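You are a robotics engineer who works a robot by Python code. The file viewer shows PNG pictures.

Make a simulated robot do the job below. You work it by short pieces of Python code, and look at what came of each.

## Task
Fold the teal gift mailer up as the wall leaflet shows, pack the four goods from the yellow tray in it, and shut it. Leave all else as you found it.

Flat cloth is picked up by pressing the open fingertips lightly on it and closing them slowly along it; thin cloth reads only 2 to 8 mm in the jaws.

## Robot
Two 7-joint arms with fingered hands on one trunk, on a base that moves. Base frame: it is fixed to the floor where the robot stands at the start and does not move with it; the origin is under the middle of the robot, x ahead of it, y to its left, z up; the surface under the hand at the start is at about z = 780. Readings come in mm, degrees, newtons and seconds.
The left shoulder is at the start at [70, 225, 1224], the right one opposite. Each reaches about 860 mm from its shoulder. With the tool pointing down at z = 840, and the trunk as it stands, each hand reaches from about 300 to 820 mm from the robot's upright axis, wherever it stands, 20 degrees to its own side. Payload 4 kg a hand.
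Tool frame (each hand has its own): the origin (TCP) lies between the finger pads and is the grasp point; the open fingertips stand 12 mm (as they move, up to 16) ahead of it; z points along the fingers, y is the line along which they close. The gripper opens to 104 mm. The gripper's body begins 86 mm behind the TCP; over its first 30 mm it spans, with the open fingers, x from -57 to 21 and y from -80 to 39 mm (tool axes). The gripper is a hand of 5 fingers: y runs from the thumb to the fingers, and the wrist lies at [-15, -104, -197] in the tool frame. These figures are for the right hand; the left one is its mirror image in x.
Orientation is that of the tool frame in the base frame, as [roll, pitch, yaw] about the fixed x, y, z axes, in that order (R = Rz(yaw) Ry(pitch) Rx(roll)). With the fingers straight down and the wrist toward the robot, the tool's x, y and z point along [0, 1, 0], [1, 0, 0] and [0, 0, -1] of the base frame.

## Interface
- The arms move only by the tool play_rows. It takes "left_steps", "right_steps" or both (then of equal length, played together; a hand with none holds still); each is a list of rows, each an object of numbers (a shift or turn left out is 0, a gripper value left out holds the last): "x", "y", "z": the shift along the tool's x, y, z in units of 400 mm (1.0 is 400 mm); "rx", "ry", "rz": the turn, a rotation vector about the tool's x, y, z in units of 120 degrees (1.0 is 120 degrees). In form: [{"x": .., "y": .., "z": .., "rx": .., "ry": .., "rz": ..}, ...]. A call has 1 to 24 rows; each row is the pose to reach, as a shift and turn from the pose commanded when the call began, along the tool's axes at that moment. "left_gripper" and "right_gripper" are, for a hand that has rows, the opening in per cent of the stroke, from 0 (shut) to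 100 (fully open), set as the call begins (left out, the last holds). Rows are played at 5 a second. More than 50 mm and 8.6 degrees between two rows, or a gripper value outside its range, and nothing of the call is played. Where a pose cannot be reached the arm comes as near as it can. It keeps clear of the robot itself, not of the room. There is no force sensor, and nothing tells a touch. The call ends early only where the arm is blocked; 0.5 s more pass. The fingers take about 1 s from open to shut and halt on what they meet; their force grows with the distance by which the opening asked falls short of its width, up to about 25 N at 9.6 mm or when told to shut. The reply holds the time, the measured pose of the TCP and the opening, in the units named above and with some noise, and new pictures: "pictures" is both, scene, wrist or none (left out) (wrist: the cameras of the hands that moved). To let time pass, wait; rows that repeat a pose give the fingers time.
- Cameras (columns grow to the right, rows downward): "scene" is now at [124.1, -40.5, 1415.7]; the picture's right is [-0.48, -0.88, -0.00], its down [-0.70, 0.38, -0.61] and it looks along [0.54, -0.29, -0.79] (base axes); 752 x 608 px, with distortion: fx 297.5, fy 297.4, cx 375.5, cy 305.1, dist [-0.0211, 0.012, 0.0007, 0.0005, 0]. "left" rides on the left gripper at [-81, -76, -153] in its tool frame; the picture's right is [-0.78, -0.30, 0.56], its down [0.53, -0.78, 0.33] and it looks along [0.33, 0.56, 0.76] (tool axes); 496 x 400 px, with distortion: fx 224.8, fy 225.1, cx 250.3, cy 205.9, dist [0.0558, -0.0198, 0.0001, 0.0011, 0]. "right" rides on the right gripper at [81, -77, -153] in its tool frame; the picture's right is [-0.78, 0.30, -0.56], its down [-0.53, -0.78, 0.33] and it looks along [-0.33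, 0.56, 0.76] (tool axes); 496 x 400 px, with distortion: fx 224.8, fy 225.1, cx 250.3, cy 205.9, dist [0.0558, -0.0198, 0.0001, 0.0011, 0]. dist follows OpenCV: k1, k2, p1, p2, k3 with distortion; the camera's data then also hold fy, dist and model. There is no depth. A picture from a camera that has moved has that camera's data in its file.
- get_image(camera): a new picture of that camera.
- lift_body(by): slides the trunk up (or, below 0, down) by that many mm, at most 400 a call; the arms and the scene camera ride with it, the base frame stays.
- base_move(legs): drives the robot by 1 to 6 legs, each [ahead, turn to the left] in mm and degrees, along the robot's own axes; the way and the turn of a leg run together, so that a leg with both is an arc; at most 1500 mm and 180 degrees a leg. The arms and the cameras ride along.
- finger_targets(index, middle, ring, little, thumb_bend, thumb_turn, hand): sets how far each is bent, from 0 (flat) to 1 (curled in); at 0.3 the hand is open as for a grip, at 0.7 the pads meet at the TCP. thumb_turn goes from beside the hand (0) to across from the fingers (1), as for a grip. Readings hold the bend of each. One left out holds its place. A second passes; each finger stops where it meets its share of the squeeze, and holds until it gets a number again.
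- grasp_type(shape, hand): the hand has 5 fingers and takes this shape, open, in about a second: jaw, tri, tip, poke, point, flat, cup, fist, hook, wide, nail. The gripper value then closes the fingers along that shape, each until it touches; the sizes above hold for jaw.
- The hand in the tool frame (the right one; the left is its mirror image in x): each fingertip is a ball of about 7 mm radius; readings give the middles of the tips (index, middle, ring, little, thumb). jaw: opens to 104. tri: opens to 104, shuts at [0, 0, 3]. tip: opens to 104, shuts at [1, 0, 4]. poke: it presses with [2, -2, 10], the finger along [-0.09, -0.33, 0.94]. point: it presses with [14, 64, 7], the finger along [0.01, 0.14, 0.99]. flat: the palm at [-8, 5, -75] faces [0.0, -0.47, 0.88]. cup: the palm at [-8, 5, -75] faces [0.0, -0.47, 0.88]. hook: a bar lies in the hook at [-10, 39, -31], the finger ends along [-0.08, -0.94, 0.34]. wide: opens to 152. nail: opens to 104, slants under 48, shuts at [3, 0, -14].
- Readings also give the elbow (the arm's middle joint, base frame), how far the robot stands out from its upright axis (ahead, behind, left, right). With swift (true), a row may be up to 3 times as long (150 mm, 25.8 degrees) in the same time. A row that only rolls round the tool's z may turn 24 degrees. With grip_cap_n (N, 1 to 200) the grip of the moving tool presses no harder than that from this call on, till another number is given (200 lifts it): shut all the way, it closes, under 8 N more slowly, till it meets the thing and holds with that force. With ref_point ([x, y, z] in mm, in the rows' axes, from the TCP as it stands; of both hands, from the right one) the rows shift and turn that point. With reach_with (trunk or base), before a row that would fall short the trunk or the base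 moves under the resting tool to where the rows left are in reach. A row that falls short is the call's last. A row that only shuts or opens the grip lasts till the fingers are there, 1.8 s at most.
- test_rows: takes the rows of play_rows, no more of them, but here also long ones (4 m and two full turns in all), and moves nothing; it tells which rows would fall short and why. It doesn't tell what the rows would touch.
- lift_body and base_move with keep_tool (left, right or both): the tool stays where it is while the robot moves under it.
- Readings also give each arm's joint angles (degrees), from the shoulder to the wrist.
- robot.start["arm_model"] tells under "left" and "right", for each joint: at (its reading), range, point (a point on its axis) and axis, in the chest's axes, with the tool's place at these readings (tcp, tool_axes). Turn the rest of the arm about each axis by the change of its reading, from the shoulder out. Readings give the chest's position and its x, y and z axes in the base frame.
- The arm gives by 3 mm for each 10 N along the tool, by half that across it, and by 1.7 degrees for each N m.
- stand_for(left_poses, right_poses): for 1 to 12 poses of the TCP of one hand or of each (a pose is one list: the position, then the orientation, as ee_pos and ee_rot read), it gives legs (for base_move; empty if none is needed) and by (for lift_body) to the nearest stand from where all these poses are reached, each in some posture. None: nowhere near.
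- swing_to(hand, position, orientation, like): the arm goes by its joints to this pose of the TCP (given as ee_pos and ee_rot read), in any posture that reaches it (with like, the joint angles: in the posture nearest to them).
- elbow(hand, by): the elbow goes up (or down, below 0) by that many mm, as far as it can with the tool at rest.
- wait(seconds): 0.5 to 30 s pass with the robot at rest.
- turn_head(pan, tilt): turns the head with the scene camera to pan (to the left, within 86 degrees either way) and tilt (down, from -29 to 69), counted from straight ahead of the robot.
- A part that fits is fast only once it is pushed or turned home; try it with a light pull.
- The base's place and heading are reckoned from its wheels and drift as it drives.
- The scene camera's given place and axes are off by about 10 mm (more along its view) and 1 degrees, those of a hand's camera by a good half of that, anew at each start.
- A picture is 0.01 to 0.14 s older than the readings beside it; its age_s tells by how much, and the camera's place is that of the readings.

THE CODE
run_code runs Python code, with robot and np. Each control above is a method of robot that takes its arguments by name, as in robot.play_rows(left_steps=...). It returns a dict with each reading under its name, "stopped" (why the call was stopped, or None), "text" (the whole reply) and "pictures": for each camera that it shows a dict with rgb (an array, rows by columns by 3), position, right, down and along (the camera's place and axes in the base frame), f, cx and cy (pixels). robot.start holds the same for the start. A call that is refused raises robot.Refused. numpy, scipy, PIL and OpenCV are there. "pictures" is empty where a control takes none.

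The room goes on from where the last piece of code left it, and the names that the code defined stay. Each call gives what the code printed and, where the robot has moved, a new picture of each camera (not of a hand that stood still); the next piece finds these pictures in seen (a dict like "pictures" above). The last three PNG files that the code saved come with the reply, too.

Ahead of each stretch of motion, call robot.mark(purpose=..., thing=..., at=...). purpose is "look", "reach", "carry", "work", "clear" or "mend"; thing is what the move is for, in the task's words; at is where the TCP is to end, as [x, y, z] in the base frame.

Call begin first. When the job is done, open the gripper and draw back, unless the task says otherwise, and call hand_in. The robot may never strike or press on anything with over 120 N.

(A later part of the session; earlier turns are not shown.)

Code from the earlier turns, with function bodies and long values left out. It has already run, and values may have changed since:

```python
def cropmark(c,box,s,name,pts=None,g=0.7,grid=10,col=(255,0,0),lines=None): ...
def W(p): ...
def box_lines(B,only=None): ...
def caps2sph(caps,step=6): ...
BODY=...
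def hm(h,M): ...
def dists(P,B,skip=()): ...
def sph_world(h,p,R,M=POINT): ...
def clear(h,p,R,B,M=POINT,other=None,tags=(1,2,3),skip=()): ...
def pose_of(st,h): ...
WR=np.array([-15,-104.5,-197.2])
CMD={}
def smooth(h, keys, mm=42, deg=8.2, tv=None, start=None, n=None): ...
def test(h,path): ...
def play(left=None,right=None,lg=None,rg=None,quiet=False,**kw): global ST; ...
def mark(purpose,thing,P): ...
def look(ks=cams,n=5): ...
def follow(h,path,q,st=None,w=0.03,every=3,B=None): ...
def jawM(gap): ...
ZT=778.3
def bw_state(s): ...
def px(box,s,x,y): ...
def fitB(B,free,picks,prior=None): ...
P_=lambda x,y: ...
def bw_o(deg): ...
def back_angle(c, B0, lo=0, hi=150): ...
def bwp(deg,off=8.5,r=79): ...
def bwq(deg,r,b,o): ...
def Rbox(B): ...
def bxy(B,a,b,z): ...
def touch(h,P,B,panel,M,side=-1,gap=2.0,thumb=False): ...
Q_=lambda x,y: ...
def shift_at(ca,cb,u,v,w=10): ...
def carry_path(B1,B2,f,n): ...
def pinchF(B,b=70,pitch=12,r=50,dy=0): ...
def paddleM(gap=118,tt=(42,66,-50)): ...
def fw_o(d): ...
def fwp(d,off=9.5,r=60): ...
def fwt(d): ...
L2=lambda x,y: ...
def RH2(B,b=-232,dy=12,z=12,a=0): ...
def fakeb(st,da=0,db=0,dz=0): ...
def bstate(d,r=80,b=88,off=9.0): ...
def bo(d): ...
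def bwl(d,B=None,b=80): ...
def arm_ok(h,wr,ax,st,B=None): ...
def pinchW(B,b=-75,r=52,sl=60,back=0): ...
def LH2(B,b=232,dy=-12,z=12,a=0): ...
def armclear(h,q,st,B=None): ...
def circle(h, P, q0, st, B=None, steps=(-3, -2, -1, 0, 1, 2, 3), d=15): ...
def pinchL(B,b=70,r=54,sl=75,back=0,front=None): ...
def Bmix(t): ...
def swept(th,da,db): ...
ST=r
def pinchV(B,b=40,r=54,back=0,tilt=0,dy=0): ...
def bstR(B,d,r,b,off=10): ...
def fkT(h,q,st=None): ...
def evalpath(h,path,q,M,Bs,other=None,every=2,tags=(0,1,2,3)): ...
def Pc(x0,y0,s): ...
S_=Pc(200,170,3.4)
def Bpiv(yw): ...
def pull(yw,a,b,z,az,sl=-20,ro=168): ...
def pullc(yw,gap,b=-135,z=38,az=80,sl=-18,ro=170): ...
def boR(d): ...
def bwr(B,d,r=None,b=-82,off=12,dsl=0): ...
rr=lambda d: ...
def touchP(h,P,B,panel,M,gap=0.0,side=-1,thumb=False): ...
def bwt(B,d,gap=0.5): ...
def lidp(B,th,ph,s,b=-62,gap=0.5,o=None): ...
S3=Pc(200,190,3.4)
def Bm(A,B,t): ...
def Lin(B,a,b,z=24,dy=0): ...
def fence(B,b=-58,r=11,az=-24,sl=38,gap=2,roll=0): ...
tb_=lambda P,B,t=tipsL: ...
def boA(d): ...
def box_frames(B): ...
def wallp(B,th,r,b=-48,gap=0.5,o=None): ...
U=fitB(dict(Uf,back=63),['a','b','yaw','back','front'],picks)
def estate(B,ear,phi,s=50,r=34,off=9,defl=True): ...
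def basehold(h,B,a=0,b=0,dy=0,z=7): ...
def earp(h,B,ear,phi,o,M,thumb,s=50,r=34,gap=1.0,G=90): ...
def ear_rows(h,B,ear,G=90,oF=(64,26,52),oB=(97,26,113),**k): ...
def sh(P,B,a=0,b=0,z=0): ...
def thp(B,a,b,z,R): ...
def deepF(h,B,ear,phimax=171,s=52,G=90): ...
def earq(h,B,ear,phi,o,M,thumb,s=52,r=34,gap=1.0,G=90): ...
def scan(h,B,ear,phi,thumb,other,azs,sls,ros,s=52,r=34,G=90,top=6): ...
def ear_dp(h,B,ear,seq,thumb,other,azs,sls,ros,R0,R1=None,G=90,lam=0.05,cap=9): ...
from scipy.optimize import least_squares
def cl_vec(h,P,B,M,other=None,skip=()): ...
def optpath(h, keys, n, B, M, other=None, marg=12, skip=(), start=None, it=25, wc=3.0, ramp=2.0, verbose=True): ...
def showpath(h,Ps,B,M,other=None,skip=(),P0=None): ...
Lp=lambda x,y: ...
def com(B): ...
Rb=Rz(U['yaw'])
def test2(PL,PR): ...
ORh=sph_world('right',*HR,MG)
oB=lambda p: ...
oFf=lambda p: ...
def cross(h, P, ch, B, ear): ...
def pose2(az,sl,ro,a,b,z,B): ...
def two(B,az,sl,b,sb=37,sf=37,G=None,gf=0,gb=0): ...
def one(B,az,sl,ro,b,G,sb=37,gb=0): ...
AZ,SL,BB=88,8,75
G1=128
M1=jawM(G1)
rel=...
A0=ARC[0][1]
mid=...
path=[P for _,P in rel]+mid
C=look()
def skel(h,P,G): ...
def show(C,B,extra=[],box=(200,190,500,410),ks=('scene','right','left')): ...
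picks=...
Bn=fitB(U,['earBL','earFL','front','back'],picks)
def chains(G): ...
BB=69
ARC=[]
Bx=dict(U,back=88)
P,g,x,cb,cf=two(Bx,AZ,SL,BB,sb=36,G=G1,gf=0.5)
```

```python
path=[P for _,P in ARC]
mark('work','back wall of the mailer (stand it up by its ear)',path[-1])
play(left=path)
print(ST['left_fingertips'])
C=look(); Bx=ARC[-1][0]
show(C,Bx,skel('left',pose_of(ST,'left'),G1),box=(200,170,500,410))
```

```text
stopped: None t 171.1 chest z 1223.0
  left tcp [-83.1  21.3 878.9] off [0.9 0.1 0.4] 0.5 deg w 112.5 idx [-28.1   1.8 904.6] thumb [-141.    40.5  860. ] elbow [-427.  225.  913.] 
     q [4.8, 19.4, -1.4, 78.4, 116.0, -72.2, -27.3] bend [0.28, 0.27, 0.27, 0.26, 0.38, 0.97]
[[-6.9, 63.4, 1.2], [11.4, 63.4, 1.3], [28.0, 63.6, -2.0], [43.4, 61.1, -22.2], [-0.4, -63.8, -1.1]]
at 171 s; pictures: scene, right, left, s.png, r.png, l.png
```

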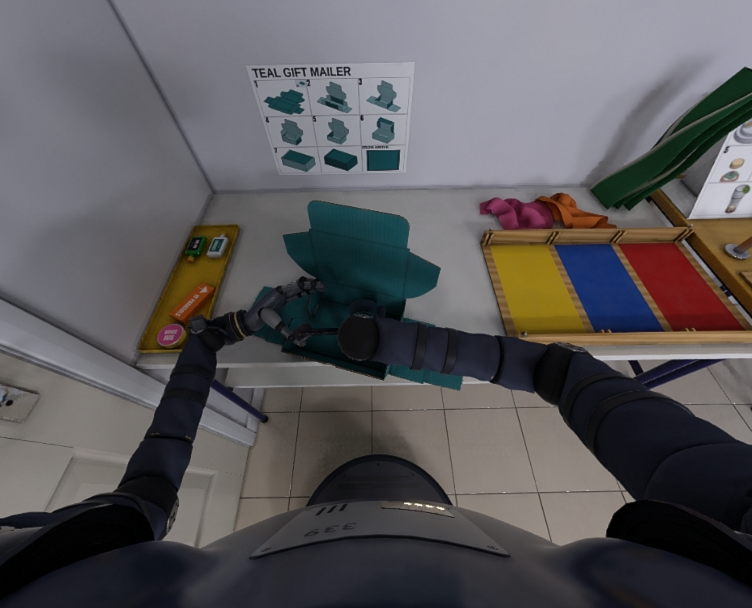

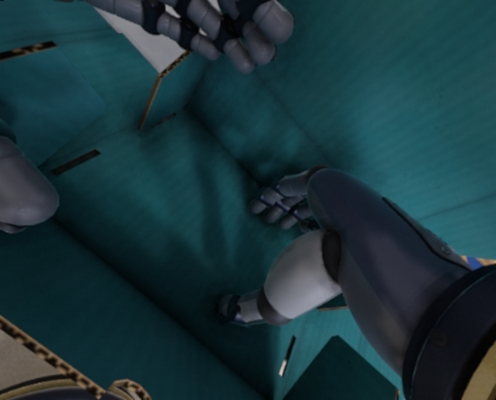

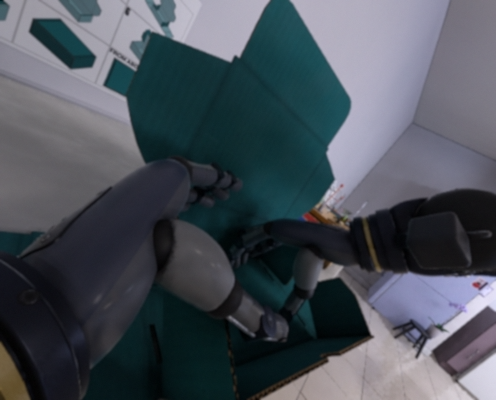

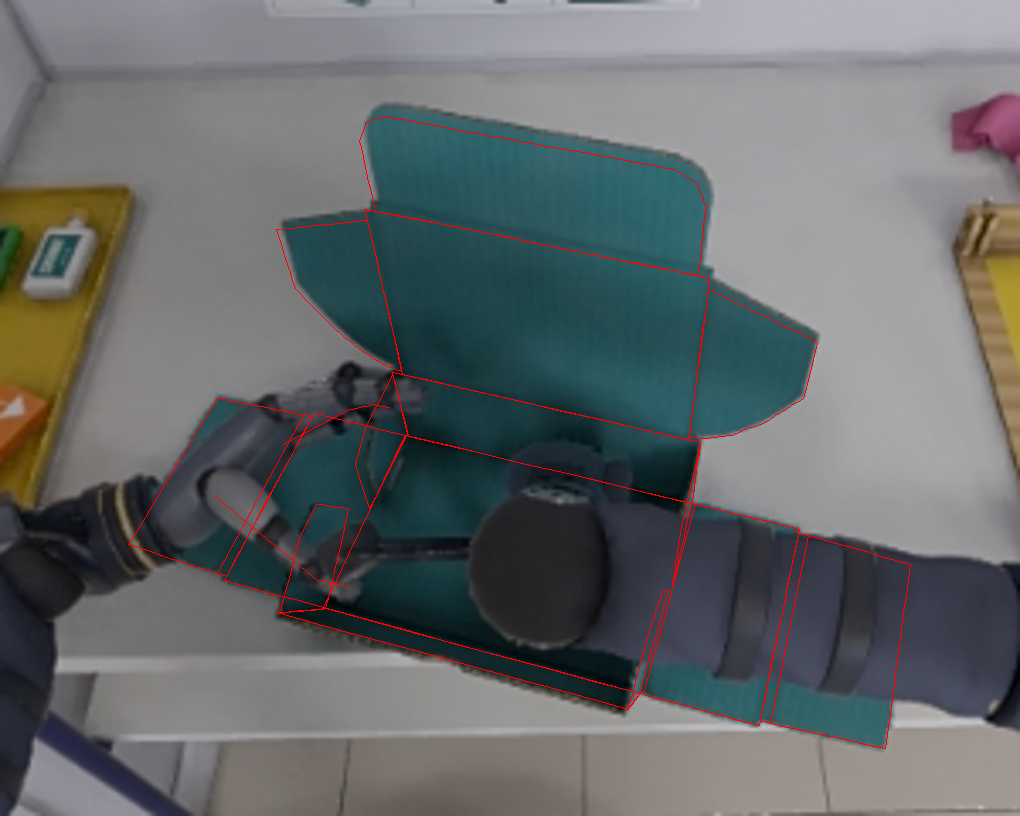

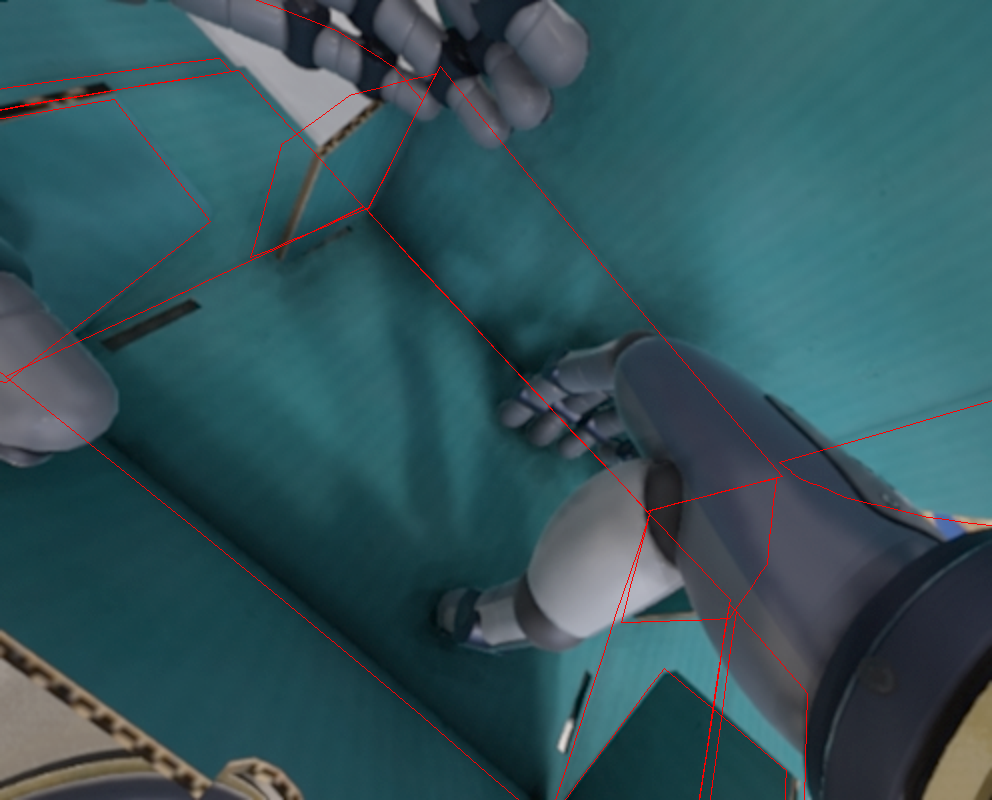

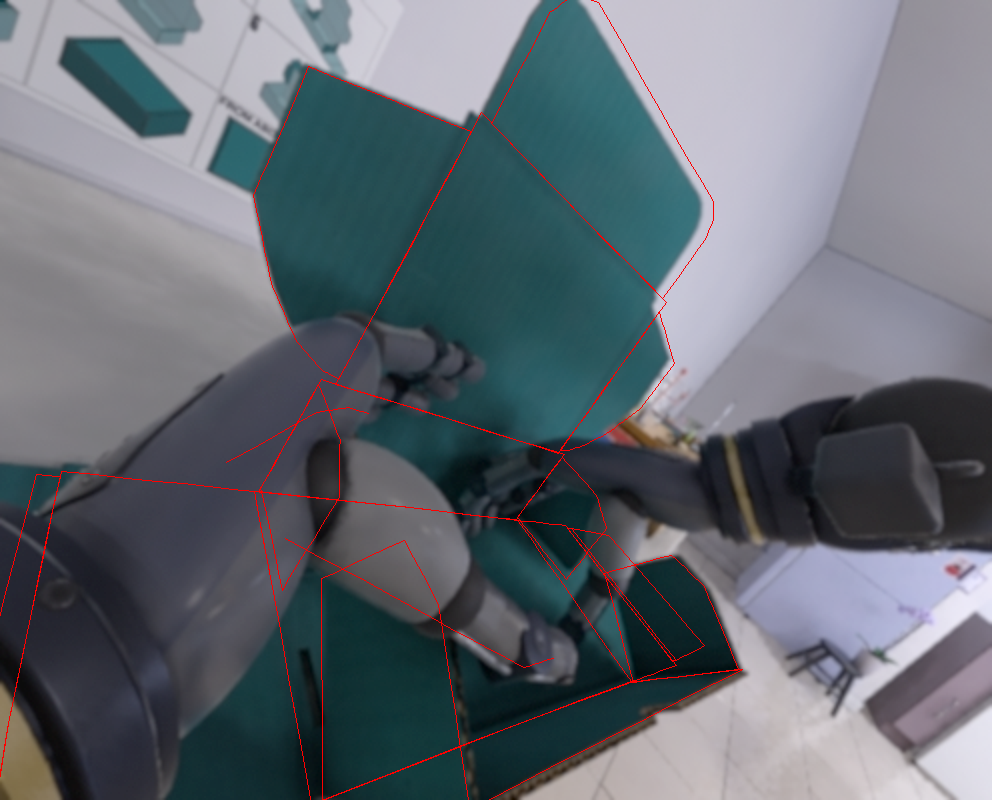

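```python
picks=[(C['right'],'earBL',(131,180),Lp(319,152)),(C['right'],'earBL',(77,180),Lp(281,257)),(C['right'],'earFL',(-77,180),Lp(214,214)),(C['right'],'earFL',(-131,180),Lp(110,90)),(C['right'],'earFR',(-77,-180),Lp(668,673)),(C['right'],'earBR',(77,-180),Lp(634,617)),
       (C['scene'],'front',(-149,111),S_(279,615)),(C['scene'],'front',(-149,-111),S_(626,713)),(C['scene'],'lid',(296.5,102.5),S_(373,201)),(C['scene'],'lid',(296.5,-102.5),S_(713,269)),(C['left'],'lid',(296.5,102.5),Lp(470,112)),(C['left'],'front',(-149,-111),Lp(745,672)),(C['left'],'earFR',(-131,-180),Lp(674,555))]
Bn=fitB(Bx,['earBL','earFL','front','back','earBR','earFR'],picks)
Pm=pose_of(ST,'left'); lit,thb=chains(G1)
print(np.round(cross('left',Pm,lit,Bn,'earBL'),1),np.round(cross('left',Pm,thb,Bn,'earFL'),1))
cropmark(C['right'],(100,0,300,140),5.0,'r.png',lines=box_lines(Bn)+[W(x) for x in skel('left',Pm,G1)],grid=0)
cropmark(C['left'],(160,230,340,400),5.0,'l.png',lines=box_lines(Bn)+[W(x) for x in skel('left',Pm,G1)],grid=0)
```

```text
{'a': -78.8, 'b': -52.6, 'yaw': -17.1, 'back': 84.1, 'front': 62.1, 'earFR': 85.8, 'earFL': 87.2, 'earBR': 87.9, 'lid': -1.0, 'earBL': 95.9} res [0.6 6.7 4.2 2.4 0.2 3.5 0.6 1.2 2.3 2.6 2.5 1.6 0.2]
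[-0.5 39.2 -0.   9.1] [ 0.1 36.2 -0.1 41.1]
at 171 s; pictures: r.png, l.png
```

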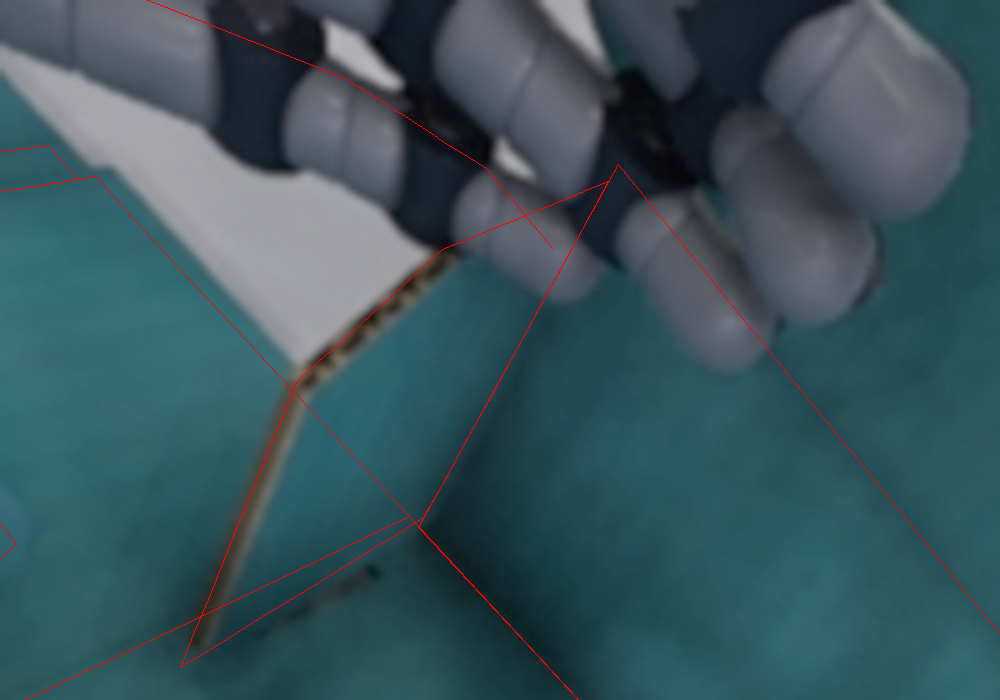

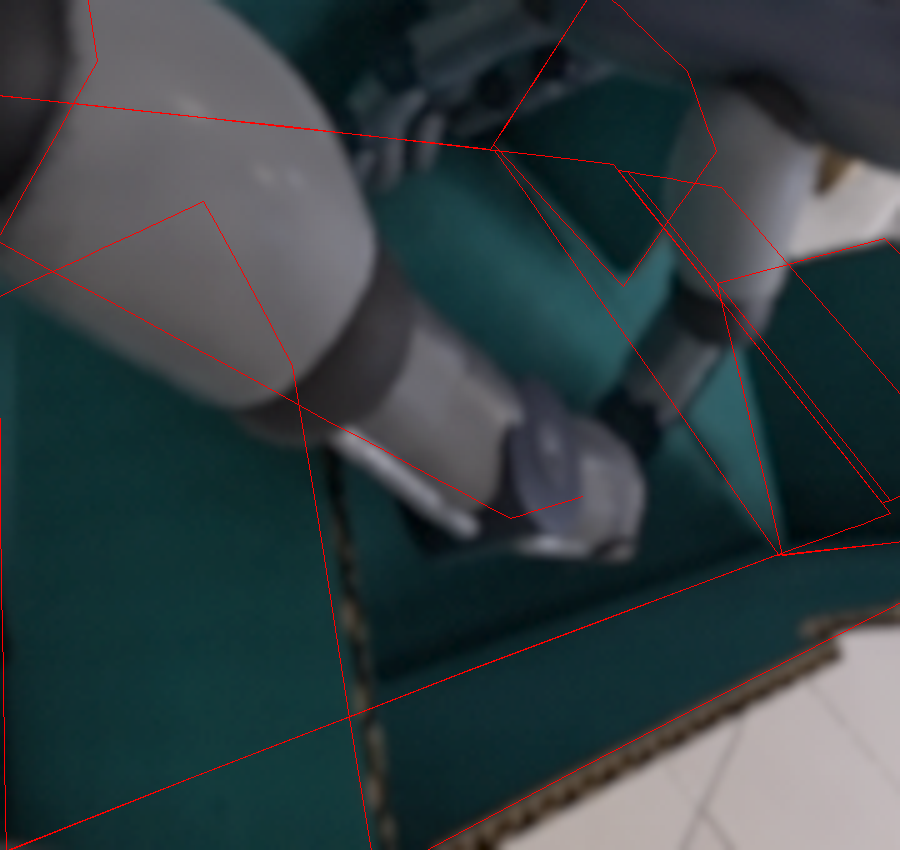

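```python
U.update(back=84.5,front=62,earBL=98,earFL=88,earFR=87,earBR=88)
STEP=[]
for fr,bk,sb,sf,az,eb,ef in ((70,86,36,35,86.5,99,89),(78,87.5,34,34,85,100,90),(85,89,32.5,32,84,100,91),(90,90,31,31,83,100,92)):
    Bx=dict(U,front=fr,back=bk,earBL=eb,earFL=ef); P,g,x,cb,cf=two(Bx,az,SL,BB,sb=sb,sf=sf); STEP.append((Bx,P,g))
    print('   ',fr,bk,x.round(1),'pct %.0f'%((g-14)/1.52),'little bias %.2f depth %.0f'%cb[2:],'thumb bias %.2f depth %.0f'%cf[2:],'wrist',(P[0]+P[1]@hm('left',WR)).round(),clear('left',*P,Bx,jawM(g),other=ORh,tags=(0,1,2,3),skip=('earBL','earFL'))[:2])
follow('left',[P for _,P,_ in STEP],np.array(ST['left_joint angles']),w=0,every=1)
```

```text
70 86 [ 70.1 -18.7 100.5 107. ] pct 61 little bias 0.09 depth 12 thumb bias -0.15 depth 45 wrist [-119.  237.  857.] [(18.6, 'front', 1), (25.4, 'dustL', 1)]
    78 87.5 [ 66.9 -11.8  99.6  83.3] pct 46 little bias 0.02 depth 14 thumb bias -0.17 depth 46 wrist [-115.  234.  851.] [(22.3, 'front', 2), (22.9, 'table', 2)]
    85 89 [63.  -7.2 98.1 64.9] pct 34 little bias -0.05 depth 15 thumb bias -0.13 depth 45 wrist [-111.  232.  844.] [(15.5, 'table', 2), (19.3, 'front', 2)]
    90 90 [59.5 -3.5 96.7 53.5] pct 26 little bias -0.12 depth 15 thumb bias -0.08 depth 44 wrist [-107.  230.  837.] [(9.0, 'table', 2), (17.5, 'front', 2)]
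   0 [  6.  18.  -1.  77. 116. -72. -30.] err 0.0 elbow [-424.  218.  914.] (31, 'table')
   1 [  7.  17.  -0.  75. 117. -73. -34.] err 0.0 elbow [-419.  210.  912.] (25, 'table')
   2 [  8.  16.   0.  72. 118. -75. -39.] err 0.0 elbow [-413.  203.  912.] (17, 'table')
   3 [  9.  15.   1.  70. 119. -76. -43.] err 0.0 elbow [-407.  197.  911.] (11, 'table')
at 171 s; pictures: none, as the robot has not moved
```

```python
mark('work','front and back walls of the mailer (hold them upright)',STEP[-1][1])
play(left=[STEP[0][1],STEP[1][1]],lg=46)
print(ST['left_fingertips'])
C=look(); Bx=STEP[1][0]
show(C,Bx,skel('left',pose_of(ST,'left'),83),box=(200,170,500,410))
```

```text
stopped: None t 172.0 chest z 1223.0
  left tcp [-70.5  17.  879.3] off [-0.8  0.2  1.4] 0.2 deg w 79.7 idx [-33.8   1.7 901.7] thumb [-115.9   26.3  860. ] elbow [-419.  211.  908.] 
     q [6.9, 16.9, -0.3, 74.7, 116.8, -73.0, -33.9] bend [0.41, 0.41, 0.41, 0.38, 0.37, 0.98]
[[-5.8, 45.1, 4.0], [10.8, 45.8, 4.2], [27.3, 45.4, -0.1], [42.7, 51.0, -16.0], [-0.8, -50.1, 3.2]]
at 172 s; pictures: scene, left, s.png, r.png, l.png
```

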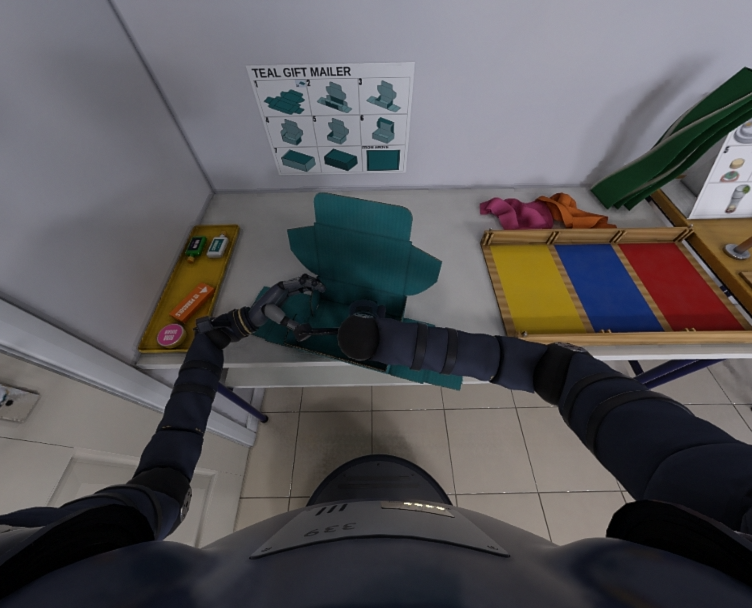

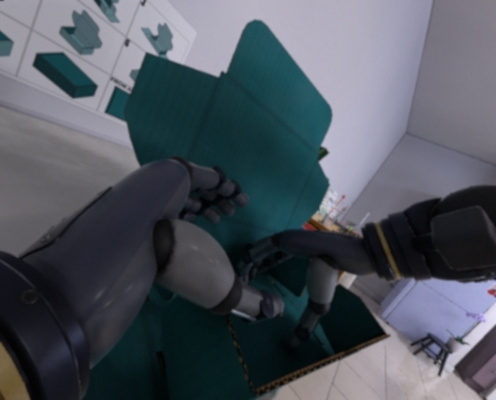

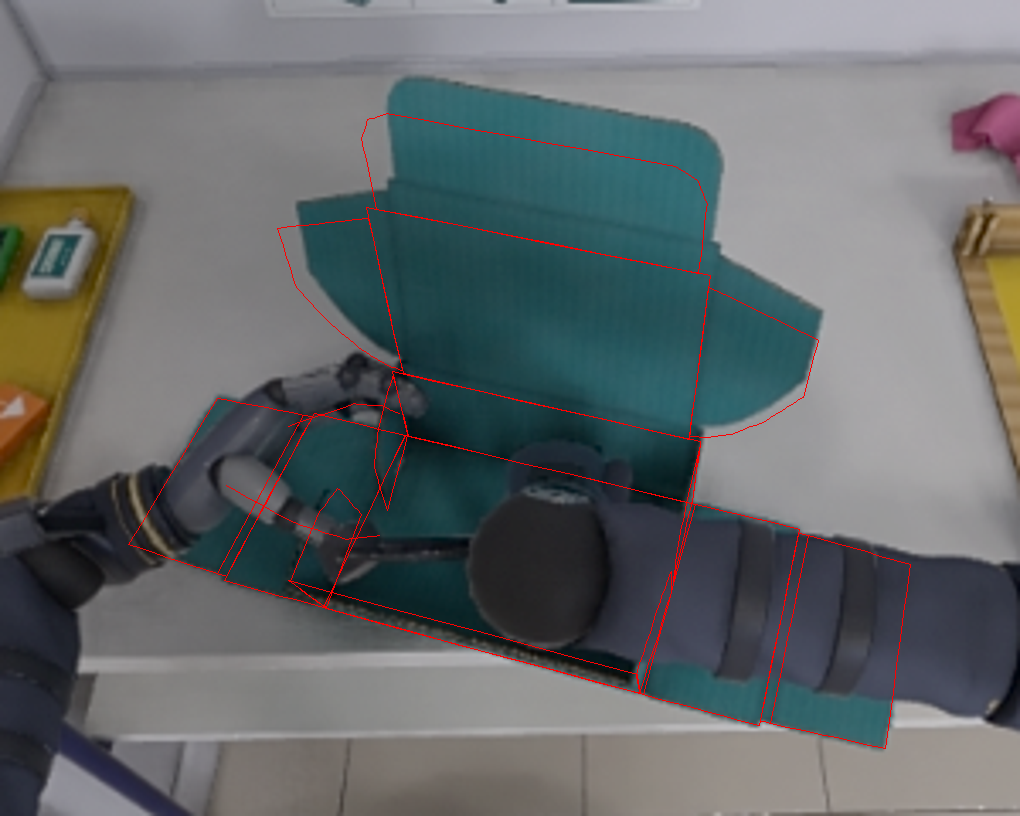

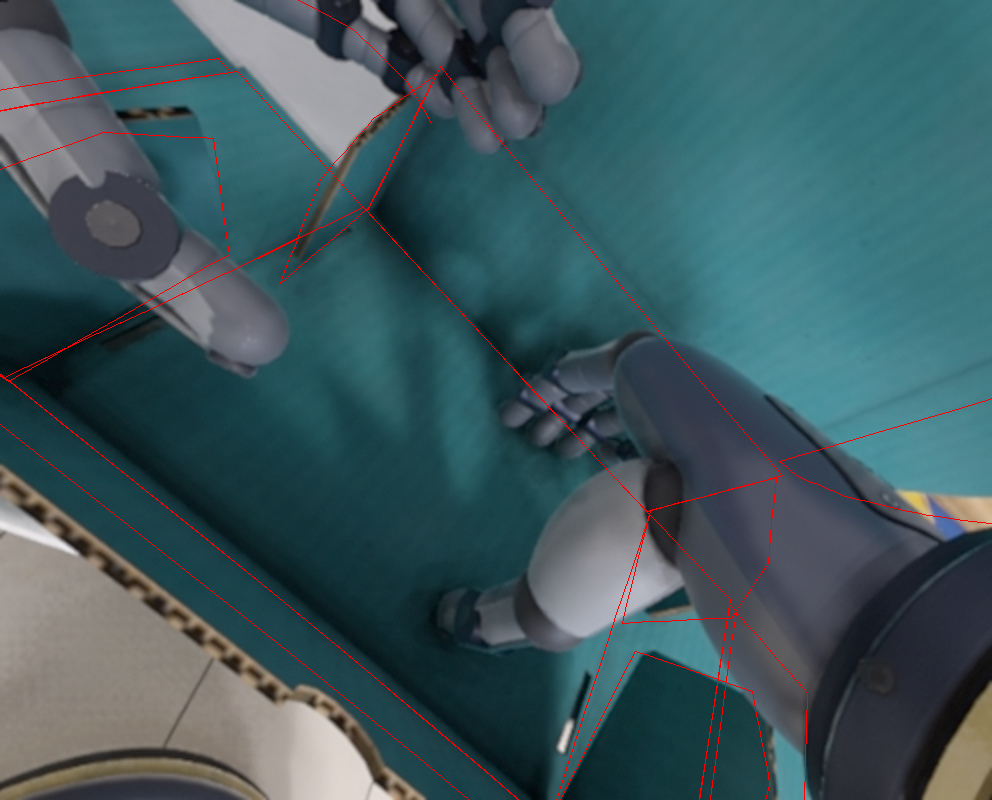

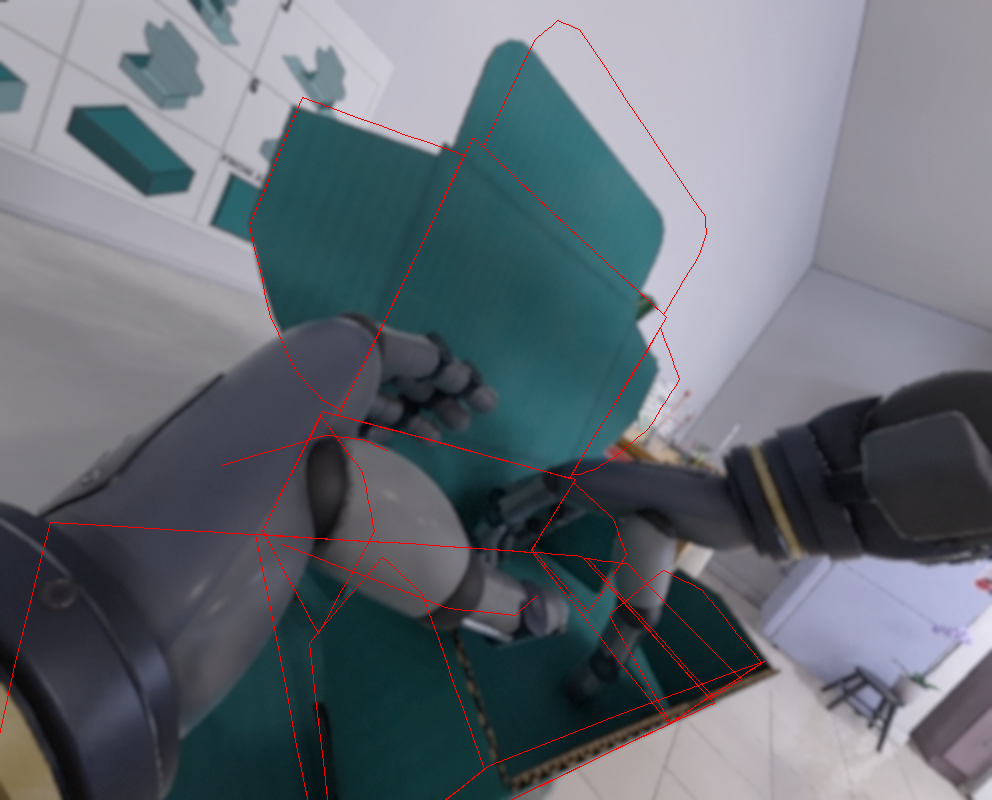

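```python
r=robot.get_image(camera='right'); print({k:v for k,v in r.items() if k.startswith('left') or k=='time_s'})
picks=[(C['right'],'earBL',(77,180),Lp(296,257)),(C['right'],'earFL',(-131,180),Lp(190,111)),(C['right'],'earFR',(-77,-180),Lp(650,651)),(C['right'],'earBR',(77,-180),Lp(647,613)),
       (C['scene'],'front',(-149,111),S_(287,590)),(C['scene'],'front',(-149,-111),S_(634,684)),(C['scene'],'lid',(296.5,102.5),S_(390,178)),(C['scene'],'lid',(296.5,-102.5),S_(721,242)),(C['left'],'lid',(296.5,102.5),Lp(446,143)),(C['left'],'front',(-149,-111),Lp(778,671)),(C['left'],'earFR',(-131,-180),Lp(678,570))]
Bn=fitB(Bx,['earBL','earFL','front','back','earBR','earFR'],picks)
Pm=pose_of(ST,'left')
for g in (84,92,100):
    lit,thb=chains(g); print(g,np.round(cross('left',Pm,lit,Bn,'earBL'),1),np.round(cross('left',Pm,thb,Bn,'earFL'),1))
cropmark(C['right'],(100,0,300,140),5.0,'r.png',lines=box_lines(Bn)+[W(x) for x in skel('left',Pm,100)],grid=0)
```

```text
{}
{'a': -78.8, 'b': -52.6, 'yaw': -17.1, 'back': 78.5, 'front': 73.7, 'earFR': 86.2, 'earFL': 87.5, 'earBR': 88.2, 'lid': -1.0, 'earBL': 100.0} res [5.5 5.2 3.6 4.5 0.5 0.2 1.  1.  4.8 2.7 2.2]
84 [-4.  46.7 -0.2 11.9] [-0.8 39.7 -0.2 47.4]
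92 [-2.4 44.5 -0.1 11.5] [-1.  38.2 -0.2 47.3]
100 [-0.9 42.4 -0.1 10.5] [-1.3 36.7 -0.2 46.9]
at 172 s; pictures: r.png
```

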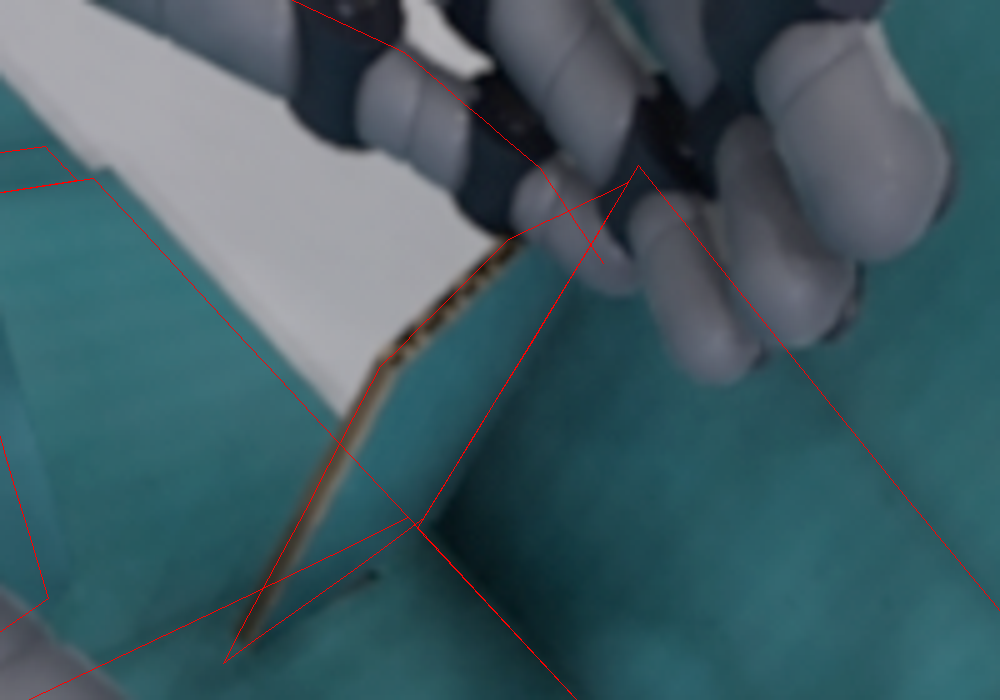

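```python
def twoG(B,az,sl,b,Gl,Gt,ds=0,gf=0,gb=0):
    lit,_=chains(Gl); _,thb=chains(Gt)
    def f(x):
        P=pose2(az,sl,x[0],x[1],b,x[2],B); cb=cross('left',P,lit,B,'earBL'); cf=cross('left',P,thb,B,'earFL')
        return [cb[0]-gb,cf[0]-gf,cb[1]-cf[1]-ds]
    x=least_squares(f,[65,-10,100]).x; P=pose2(az,sl,x[0],x[1],b,x[2],B)
    return P,x,cross('left',P,lit,B,'earBL'),cross('left',P,thb,B,'earFL')
for fr,bk,g in ((73.7,78.5,100),(80,82,88),(85,86,76),(85,86,60),(88,88,60),(90,90,50)):
    Bx=dict(U,front=fr,back=bk,earBL=101,earFL=89); P,x,cb,cf=twoG(Bx,84,SL,BB,g,g,ds=4,gf=-1,gb=-1)
    print(fr,bk,g,x.round(1),np.round(cb,2),np.round(cf,2),P[0].round(1))
print(CMD['left'][0].round(1))
```

```text
73.7 78.5 100 [ 67.1 -10.8 101.3] [-1.   41.57 -0.11  8.8 ] [-1.   37.57 -0.18 46.92] [-68.9  16.5 879.6]
80 82 88 [65.4 -8.5 99.2] [-1.   36.94 -0.15 11.79] [-1.   32.94 -0.18 46.79] [-66.6  15.9 877.5]
85 86 76 [63.8 -7.4 97.3] [-1.   33.32  0.01 13.64] [-1.   29.32 -0.16 46.39] [-65.6  15.5 875.6]
85 86 60 [61.  -6.8 97.9] [-1.   37.65 -0.08 13.49] [-1.   33.65 -0.12 46.03] [-65.   15.4 876.2]
88 88 60 [60.8 -6.2 96.6] [-1.   34.08 -0.08 14.15] [-1.   30.08 -0.11 45.95] [-64.4  15.2 874.9]
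90 90 50 [58.9 -6.  95.7] [-1.   33.84 -0.14 14.21] [-1.   29.84 -0.06 45.72] [-64.2  15.1 874. ]
[-69.7  16.8 877.9]
at 172 s; pictures: none, as the robot has not moved
```

```python
Bx=dict(U,front=86,back=87,earBL=101,earFL=89); P,x,cb,cf=twoG(Bx,84,SL,BB,68,68,ds=3,gf=-1,gb=-1); P=(P[0]-[0,0,1.5],P[1]); print(P[0],x)
path=smooth('left',[P],n=3)
play(left=path,lg=26)
print(ST['left_fingertips'])
C=look()
show(C,Bx,skel('left',pose_of(ST,'left'),68),box=(200,170,500,410))
```

```text
[-64.88  15.31 873.86] [62.61 -6.67 97.06]
stopped: None t 173.1 chest z 1223.0
  left tcp [-64.6  15.8 873.6] off [ 0.3  0.5 -0.3] 0.5 deg w 33.6 idx [-54.9   9.6 885.1] thumb [-75.3  19.9 870.3] elbow [-408.  201.  910.] 
     q [8.5, 15.4, 0.4, 71.1, 117.7, -75.3, -39.9] bend [0.66, 0.6, 0.55, 0.3, 0.6, 1.0]
[[-5.6, 15.0, 2.5], [10.9, 22.2, 2.0], [27.2, 28.8, 0.0], [42.3, 56.8, -19.6], [-2.1, -11.6, -1.4]]
at 173 s; pictures: scene, left, s.png, r.png, l.png
```

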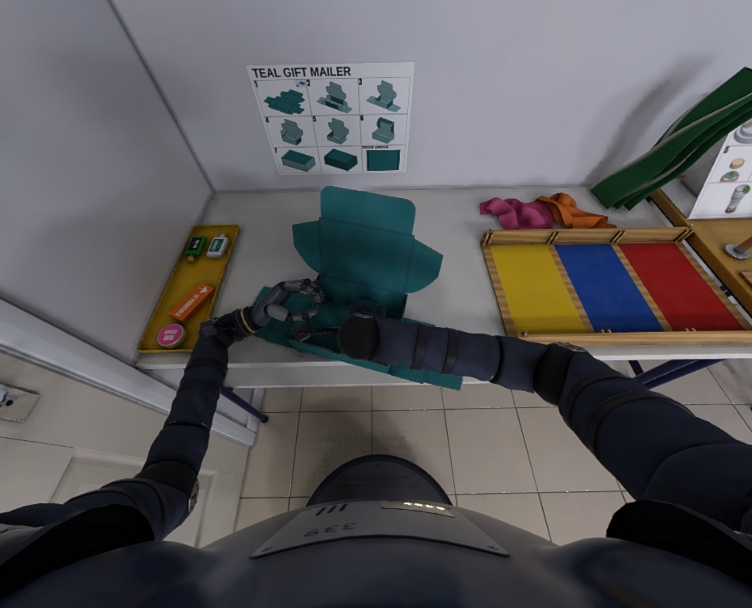

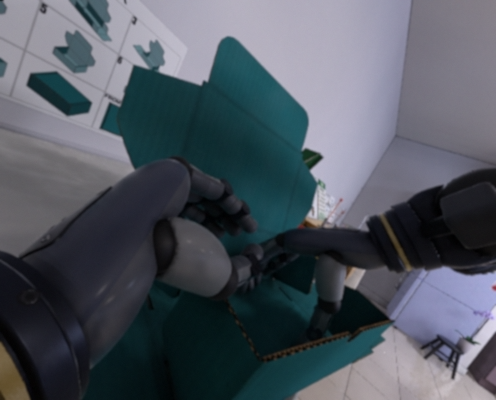

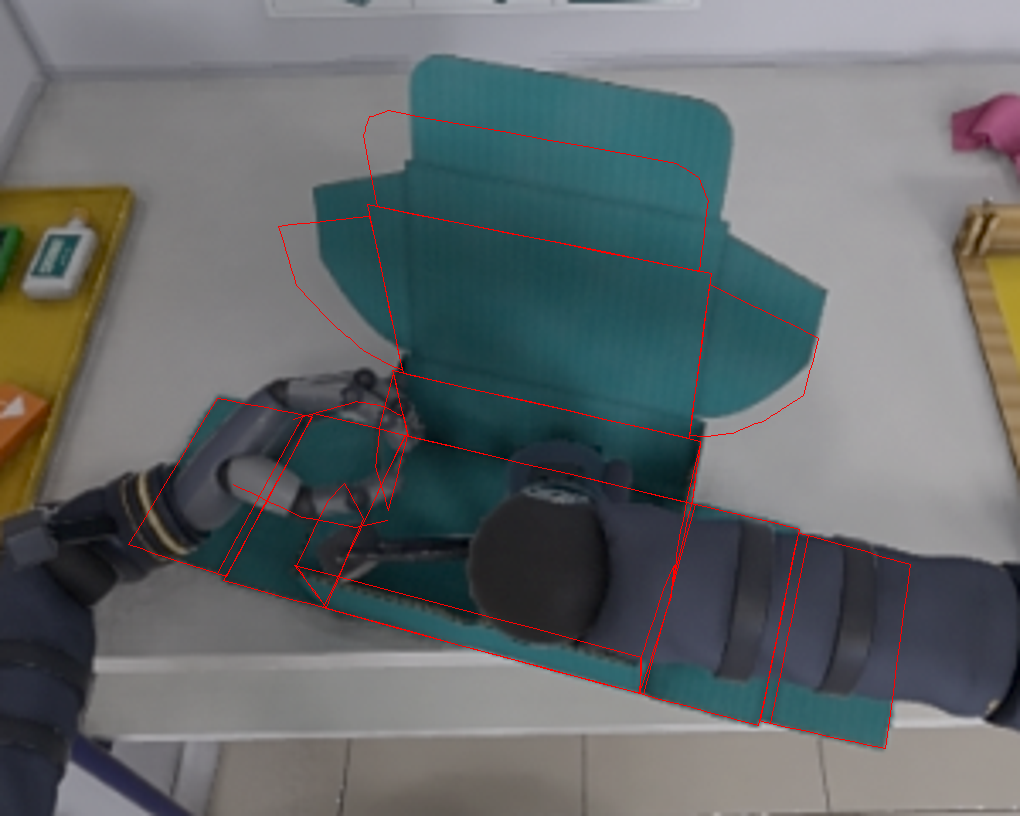

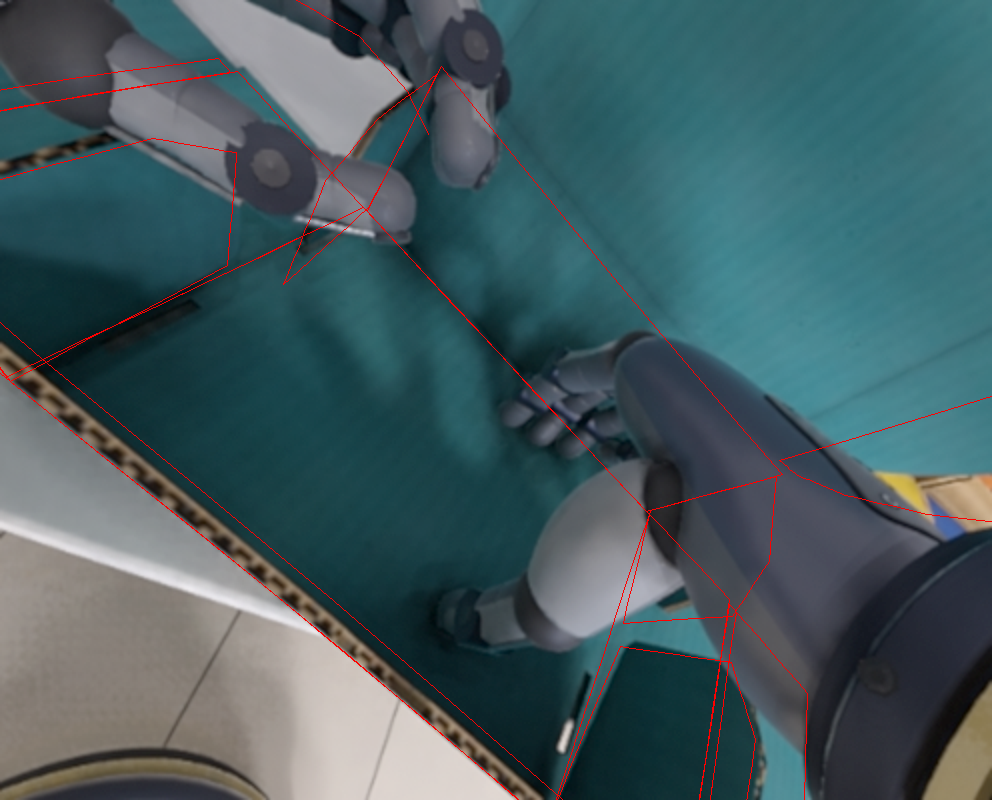

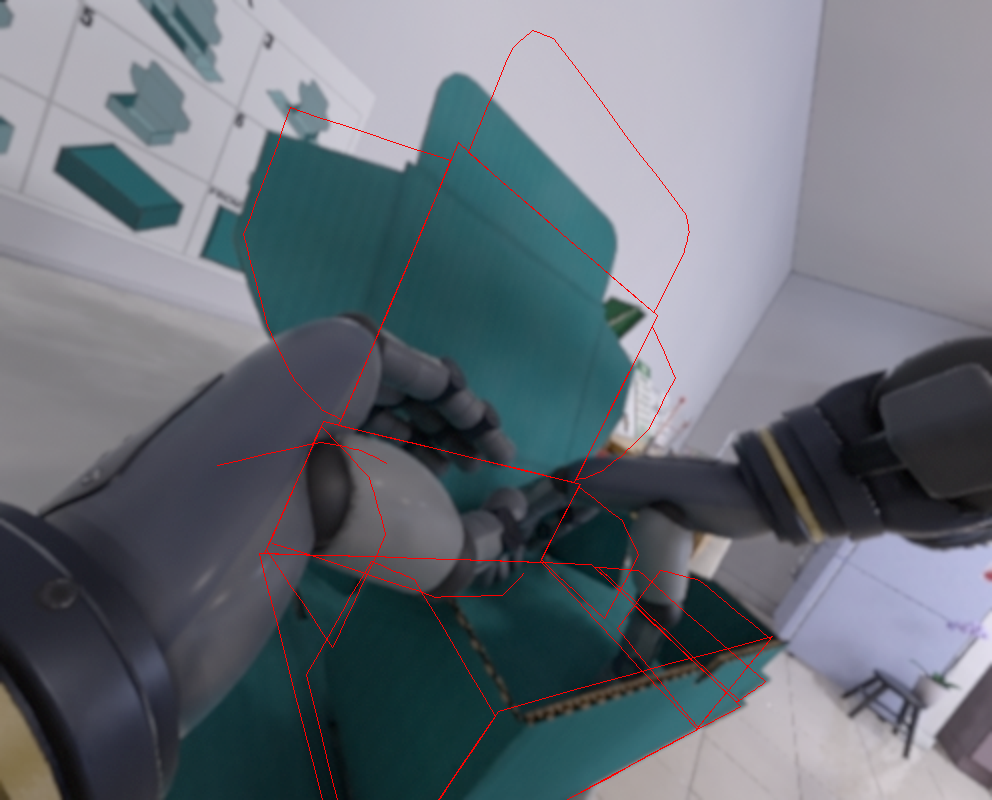

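```python
TIPS={  # gap -> tip (y,z) of index, middle, ring, little, thumb (right-hand coordinates)
 14:[(6.4,3.8),(6.5,3.6),(8,0),(10,-12),(-7.5,2.5)], 55:[(26.4,4.5),(27.7,3.8),(27.6,0),(28.9,-12),(-27,2.2)], 90:[(44.6,4.4),(44.7,4.4),(45.9,.2),(46.9,-14),(-46,3.2)],
 118:[(58.5,3),(58.9,3.9),(59.4,.1),(57,-18.7),(-59.4,2.1)], 128:[(63.4,1.2),(63.4,1.3),(63.6,-2),(61.1,-22.2),(-63.8,-1.1)], 166:[(81.6,-14.8),(83.6,-13.6),(82.5,-17.9),(76.3,-37.7),(-83.9,-14.9)]}
def tips_of(G):
    ks=sorted(TIPS); A=np.array([TIPS[k] for k in ks]); return np.array([[np.interp(G,ks,A[:,i,j]) for j in (0,1)] for i in range(5)])
def fchains(T):
    out=[]
    for i,(ty,tz) in enumerate(T):
        y=min(abs(ty),52)
        if i<4:
            ch=np.array([[(12,30,-78,10),(9,27.5+.47*y,-34,9.5),(7,11.5+.83*y,-9,8),(6,y,4,7)],[(-10,33,-80,10),(-10,38.5+.47*y,-34,9.5),(-11,18+.8*y,-6,8),(-11,y,4,7)],
                         [(-29,28,-81,10),(-29,34+.47*y,-36,9.5),(-28,16+.8*y,-10,8),(-27.5,y,0,7)],[(-48,18,-84,10),(-46,24+.45*y,-45,9),(-44,12+.8*y,-26,8),(-43,y+1,-14,7)]][i],float)
        else: ch=np.array([(0,-33,-97,17),(0,-(33+.31*y),-50,11),(0,-(17+.75*y),-16,9.5),(0,-y,3,7.5)],float)
        c=ch[:,1]+1j*ch[:,2]; c=c[0]+(c-c[0])*((ty+1j*tz-c[0])/(c[-1]-c[0])); ch[:,1]=c.real; ch[:,2]=c.imag; out.append(ch)
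    return out
def handM(Gf,Gt=None,T=None):
    if T is None: T=np.r_[tips_of(Gf)[:4],tips_of(Gf if Gt is None else Gt)[4:]]
    cp=[]
    for i,ch in enumerate(fchains(T)):
        for k in range(3): cp.append((tuple(ch[k,:3]),ch[k,3],tuple(ch[k+1,:3]),ch[k+1,3]+(1.5 if (i==4 and k==0) else 0),0 if k==2 else (2 if (i==4 and k==0) else 1)))
    return caps2sph(cp+BODY)
def measT(h): return np.array(ST[h+'_fingertips'])[:,1:]
picks=[(C['right'],'earBL',(77,180),Lp(303,252)),(C['right'],'earFR',(-77,-180),Lp(634,642)),(C['right'],'earBR',(77,-180),Lp(657,602)),
       (C['scene'],'front',(-149,111),S_(296,574)),(C['scene'],'front',(-149,-111),S_(640,663)),(C['scene'],'lid',(296.5,102.5),S_(407,160)),(C['scene'],'lid',(296.5,-102.5),S_(729,222)),(C['left'],'lid',(296.5,102.5),Lp(406,163)),(C['left'],'front',(-149,-111),Lp(786,640)),(C['left'],'front',(-149,111),Lp(524,720))]
Bn=fitB(Bx,['earBL','front','back','earBR','earFR'],picks); NOW=Bn
Pm=pose_of(ST,'left'); ch=fchains(measT('left'))
print(np.round(cross('left',Pm,ch[3],Bn,'earBL'),1),np.round(cross('left',Pm,ch[4],Bn,'earFL'),1))
BK=('back','dustL','earBL','lid')
def backcl(P,B,M):
    S=sph_world('left',*P,M); D=dists(S[:,:3],B); return min(((D[n]-S[:,3]).min()-1.5,n,int((D[n]-S[:,3]).argmin())) for n in BK)
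def f2(B,az,sl,ro,b,Gf,Gt,sf=None,gf=0,zi=None,gb=0):
    # a from the fingers' touch behind the back wall, height from the thumb on the front ear (or the index height zi)
    M=handM(Gf,Gt); ch=fchains(np.r_[tips_of(Gf)[:4],tips_of(Gt)[4:]]); a,z=60,80
    for it in range(6):
        P=pose2(az,sl,ro,a,b,z,B)
        if zi is not None: z+=zi-((P[0]+P[1]@hm('left',ch[0][3,:3]))[2]-ZT)
        elif it: z-=(cross('left',P,ch[4],B,'earFL')[0]-gf)/np.sin(np.radians(B['front']))
        a=70
        while True:
            d=backcl(pose2(az,sl,ro,a,b,z,B),B,M)
            if d[0]-gb<0.1 or a<-40: break
            a-=max(0.7*(d[0]-gb),0.1)
    P=pose2(az,sl,ro,a,b,z,B); T=tb=[Rb.T@(P[0]+P[1]@hm('left',c[3,:3])-bxy(B,0,0,0)) for c in ch]
    return P,(round(a,1),round(z,1)),d,np.round(cross('left',P,ch[4],B,'earFL'),2),np.round(T)
for az,ro,b,Gf,Gt,fr,bk in ((88,100,84,150,150,76,87),(88,100,84,125,150,90,89),(84,100,82,150,150,76,87),(84,100,82,118,150,90,89),(84,95,82,150,150,76,87),(84,100,82,150,135,76,87)):
    Bx=dict(U,front=fr,back=bk,earBL=89,earFL=88); P,x,d,cf,T=f2(Bx,az,12,ro,b,Gf,Gt)
    print(az,ro,b,Gf,Gt,x,d,cf,T.tolist(),clear('left',*P,Bx,handM(Gf,Gt),other=ORh,tags=(0,1,2,3),skip=BK+('earFL',))[:2])
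```

```text
{'a': -78.8, 'b': -52.6, 'yaw': -17.1, 'back': 71.9, 'front': 82.6, 'earFR': 86.8, 'earFL': 89, 'earBR': 91.6, 'lid': -1.0, 'earBL': 101.2} res [1.1 4.7 4.9 1.4 0.4 0.9 1.1 3.1 3.3 9.3]
[-0.1 40.6 -0.   4.8] [-0.3 44.9 -0.  41. ]
88 100 84 150 150 (np.float64(63.3), np.float64(78.4)) (np.float64(0.09944279223264729), 'dustL', 80) [ 0.17 88.73 -0.01 25.84] [[137.0, 96.0, 73.0], [135.0, 99.0, 57.0], [131.0, 106.0, 42.0], [123.0, 128.0, 32.0], [-11.0, 88.0, 93.0]] [(24.6, 'table', 0), (32.6, 'outL', 1)]
88 100 84 125 150 (np.float64(30.7), np.float64(62.2)) (np.float64(0.08384903955396261), 'earBL', 65) [-0.   33.77 -0.12 23.99] [[93.0, 85.0, 57.0], [90.0, 89.0, 41.0], [87.0, 95.0, 25.0], [81.0, 117.0, 15.0], [-44.0, 88.0, 77.0]] [(7.9, 'outL', 1), (8.0, 'table', 0)]
84 100 82 150 150 (70, np.float64(79.1)) (np.float64(-0.9245914672260653), 'dustL', 80) [-0.   96.36 -0.03 33.27] [[142.0, 99.0, 74.0], [140.0, 102.0, 57.0], [136.0, 108.0, 42.0], [127.0, 130.0, 32.0], [-5.0, 80.0, 94.0]] [(25.3, 'table', 0), (33.6, 'outL', 1)]
84 100 82 118 150 (np.float64(36.9), np.float64(61.3)) (np.float64(0.09055084276588765), 'earBL', 65) [-0.   40.92 -0.12 31.4 ] [[95.0, 86.0, 57.0], [93.0, 88.0, 40.0], [90.0, 95.0, 25.0], [82.0, 116.0, 14.0], [-38.0, 80.0, 76.0]] [(7.0, 'outL', 1), (7.1, 'table', 0)]
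84 95 82 150 150 (70, np.float64(84.7)) (np.float64(-5.753159453004502), 'dustL', 80) [ 0.   95.   -0.07 31.97] [[143.0, 98.0, 86.0], [142.0, 100.0, 69.0], [140.0, 107.0, 54.0], [131.0, 129.0, 43.0], [-6.0, 82.0, 93.0]] [(36.3, 'table', 0), (41.7, 'outL', 1)]
84 100 82 150 135 (70, np.float64(81.7)) (np.float64(-2.6321673484071155), 'dustL', 80) [  0.   102.58  -0.07  37.75] [[142.0, 99.0, 77.0], [140.0, 102.0, 60.0], [136.0, 108.0, 45.0], [127.0, 130.0, 35.0], [4.0, 76.0, 94.0]] [(27.9, 'table', 0), (36.1, 'outL', 1)]
at 173 s; pictures: none, as the robot has not moved
```

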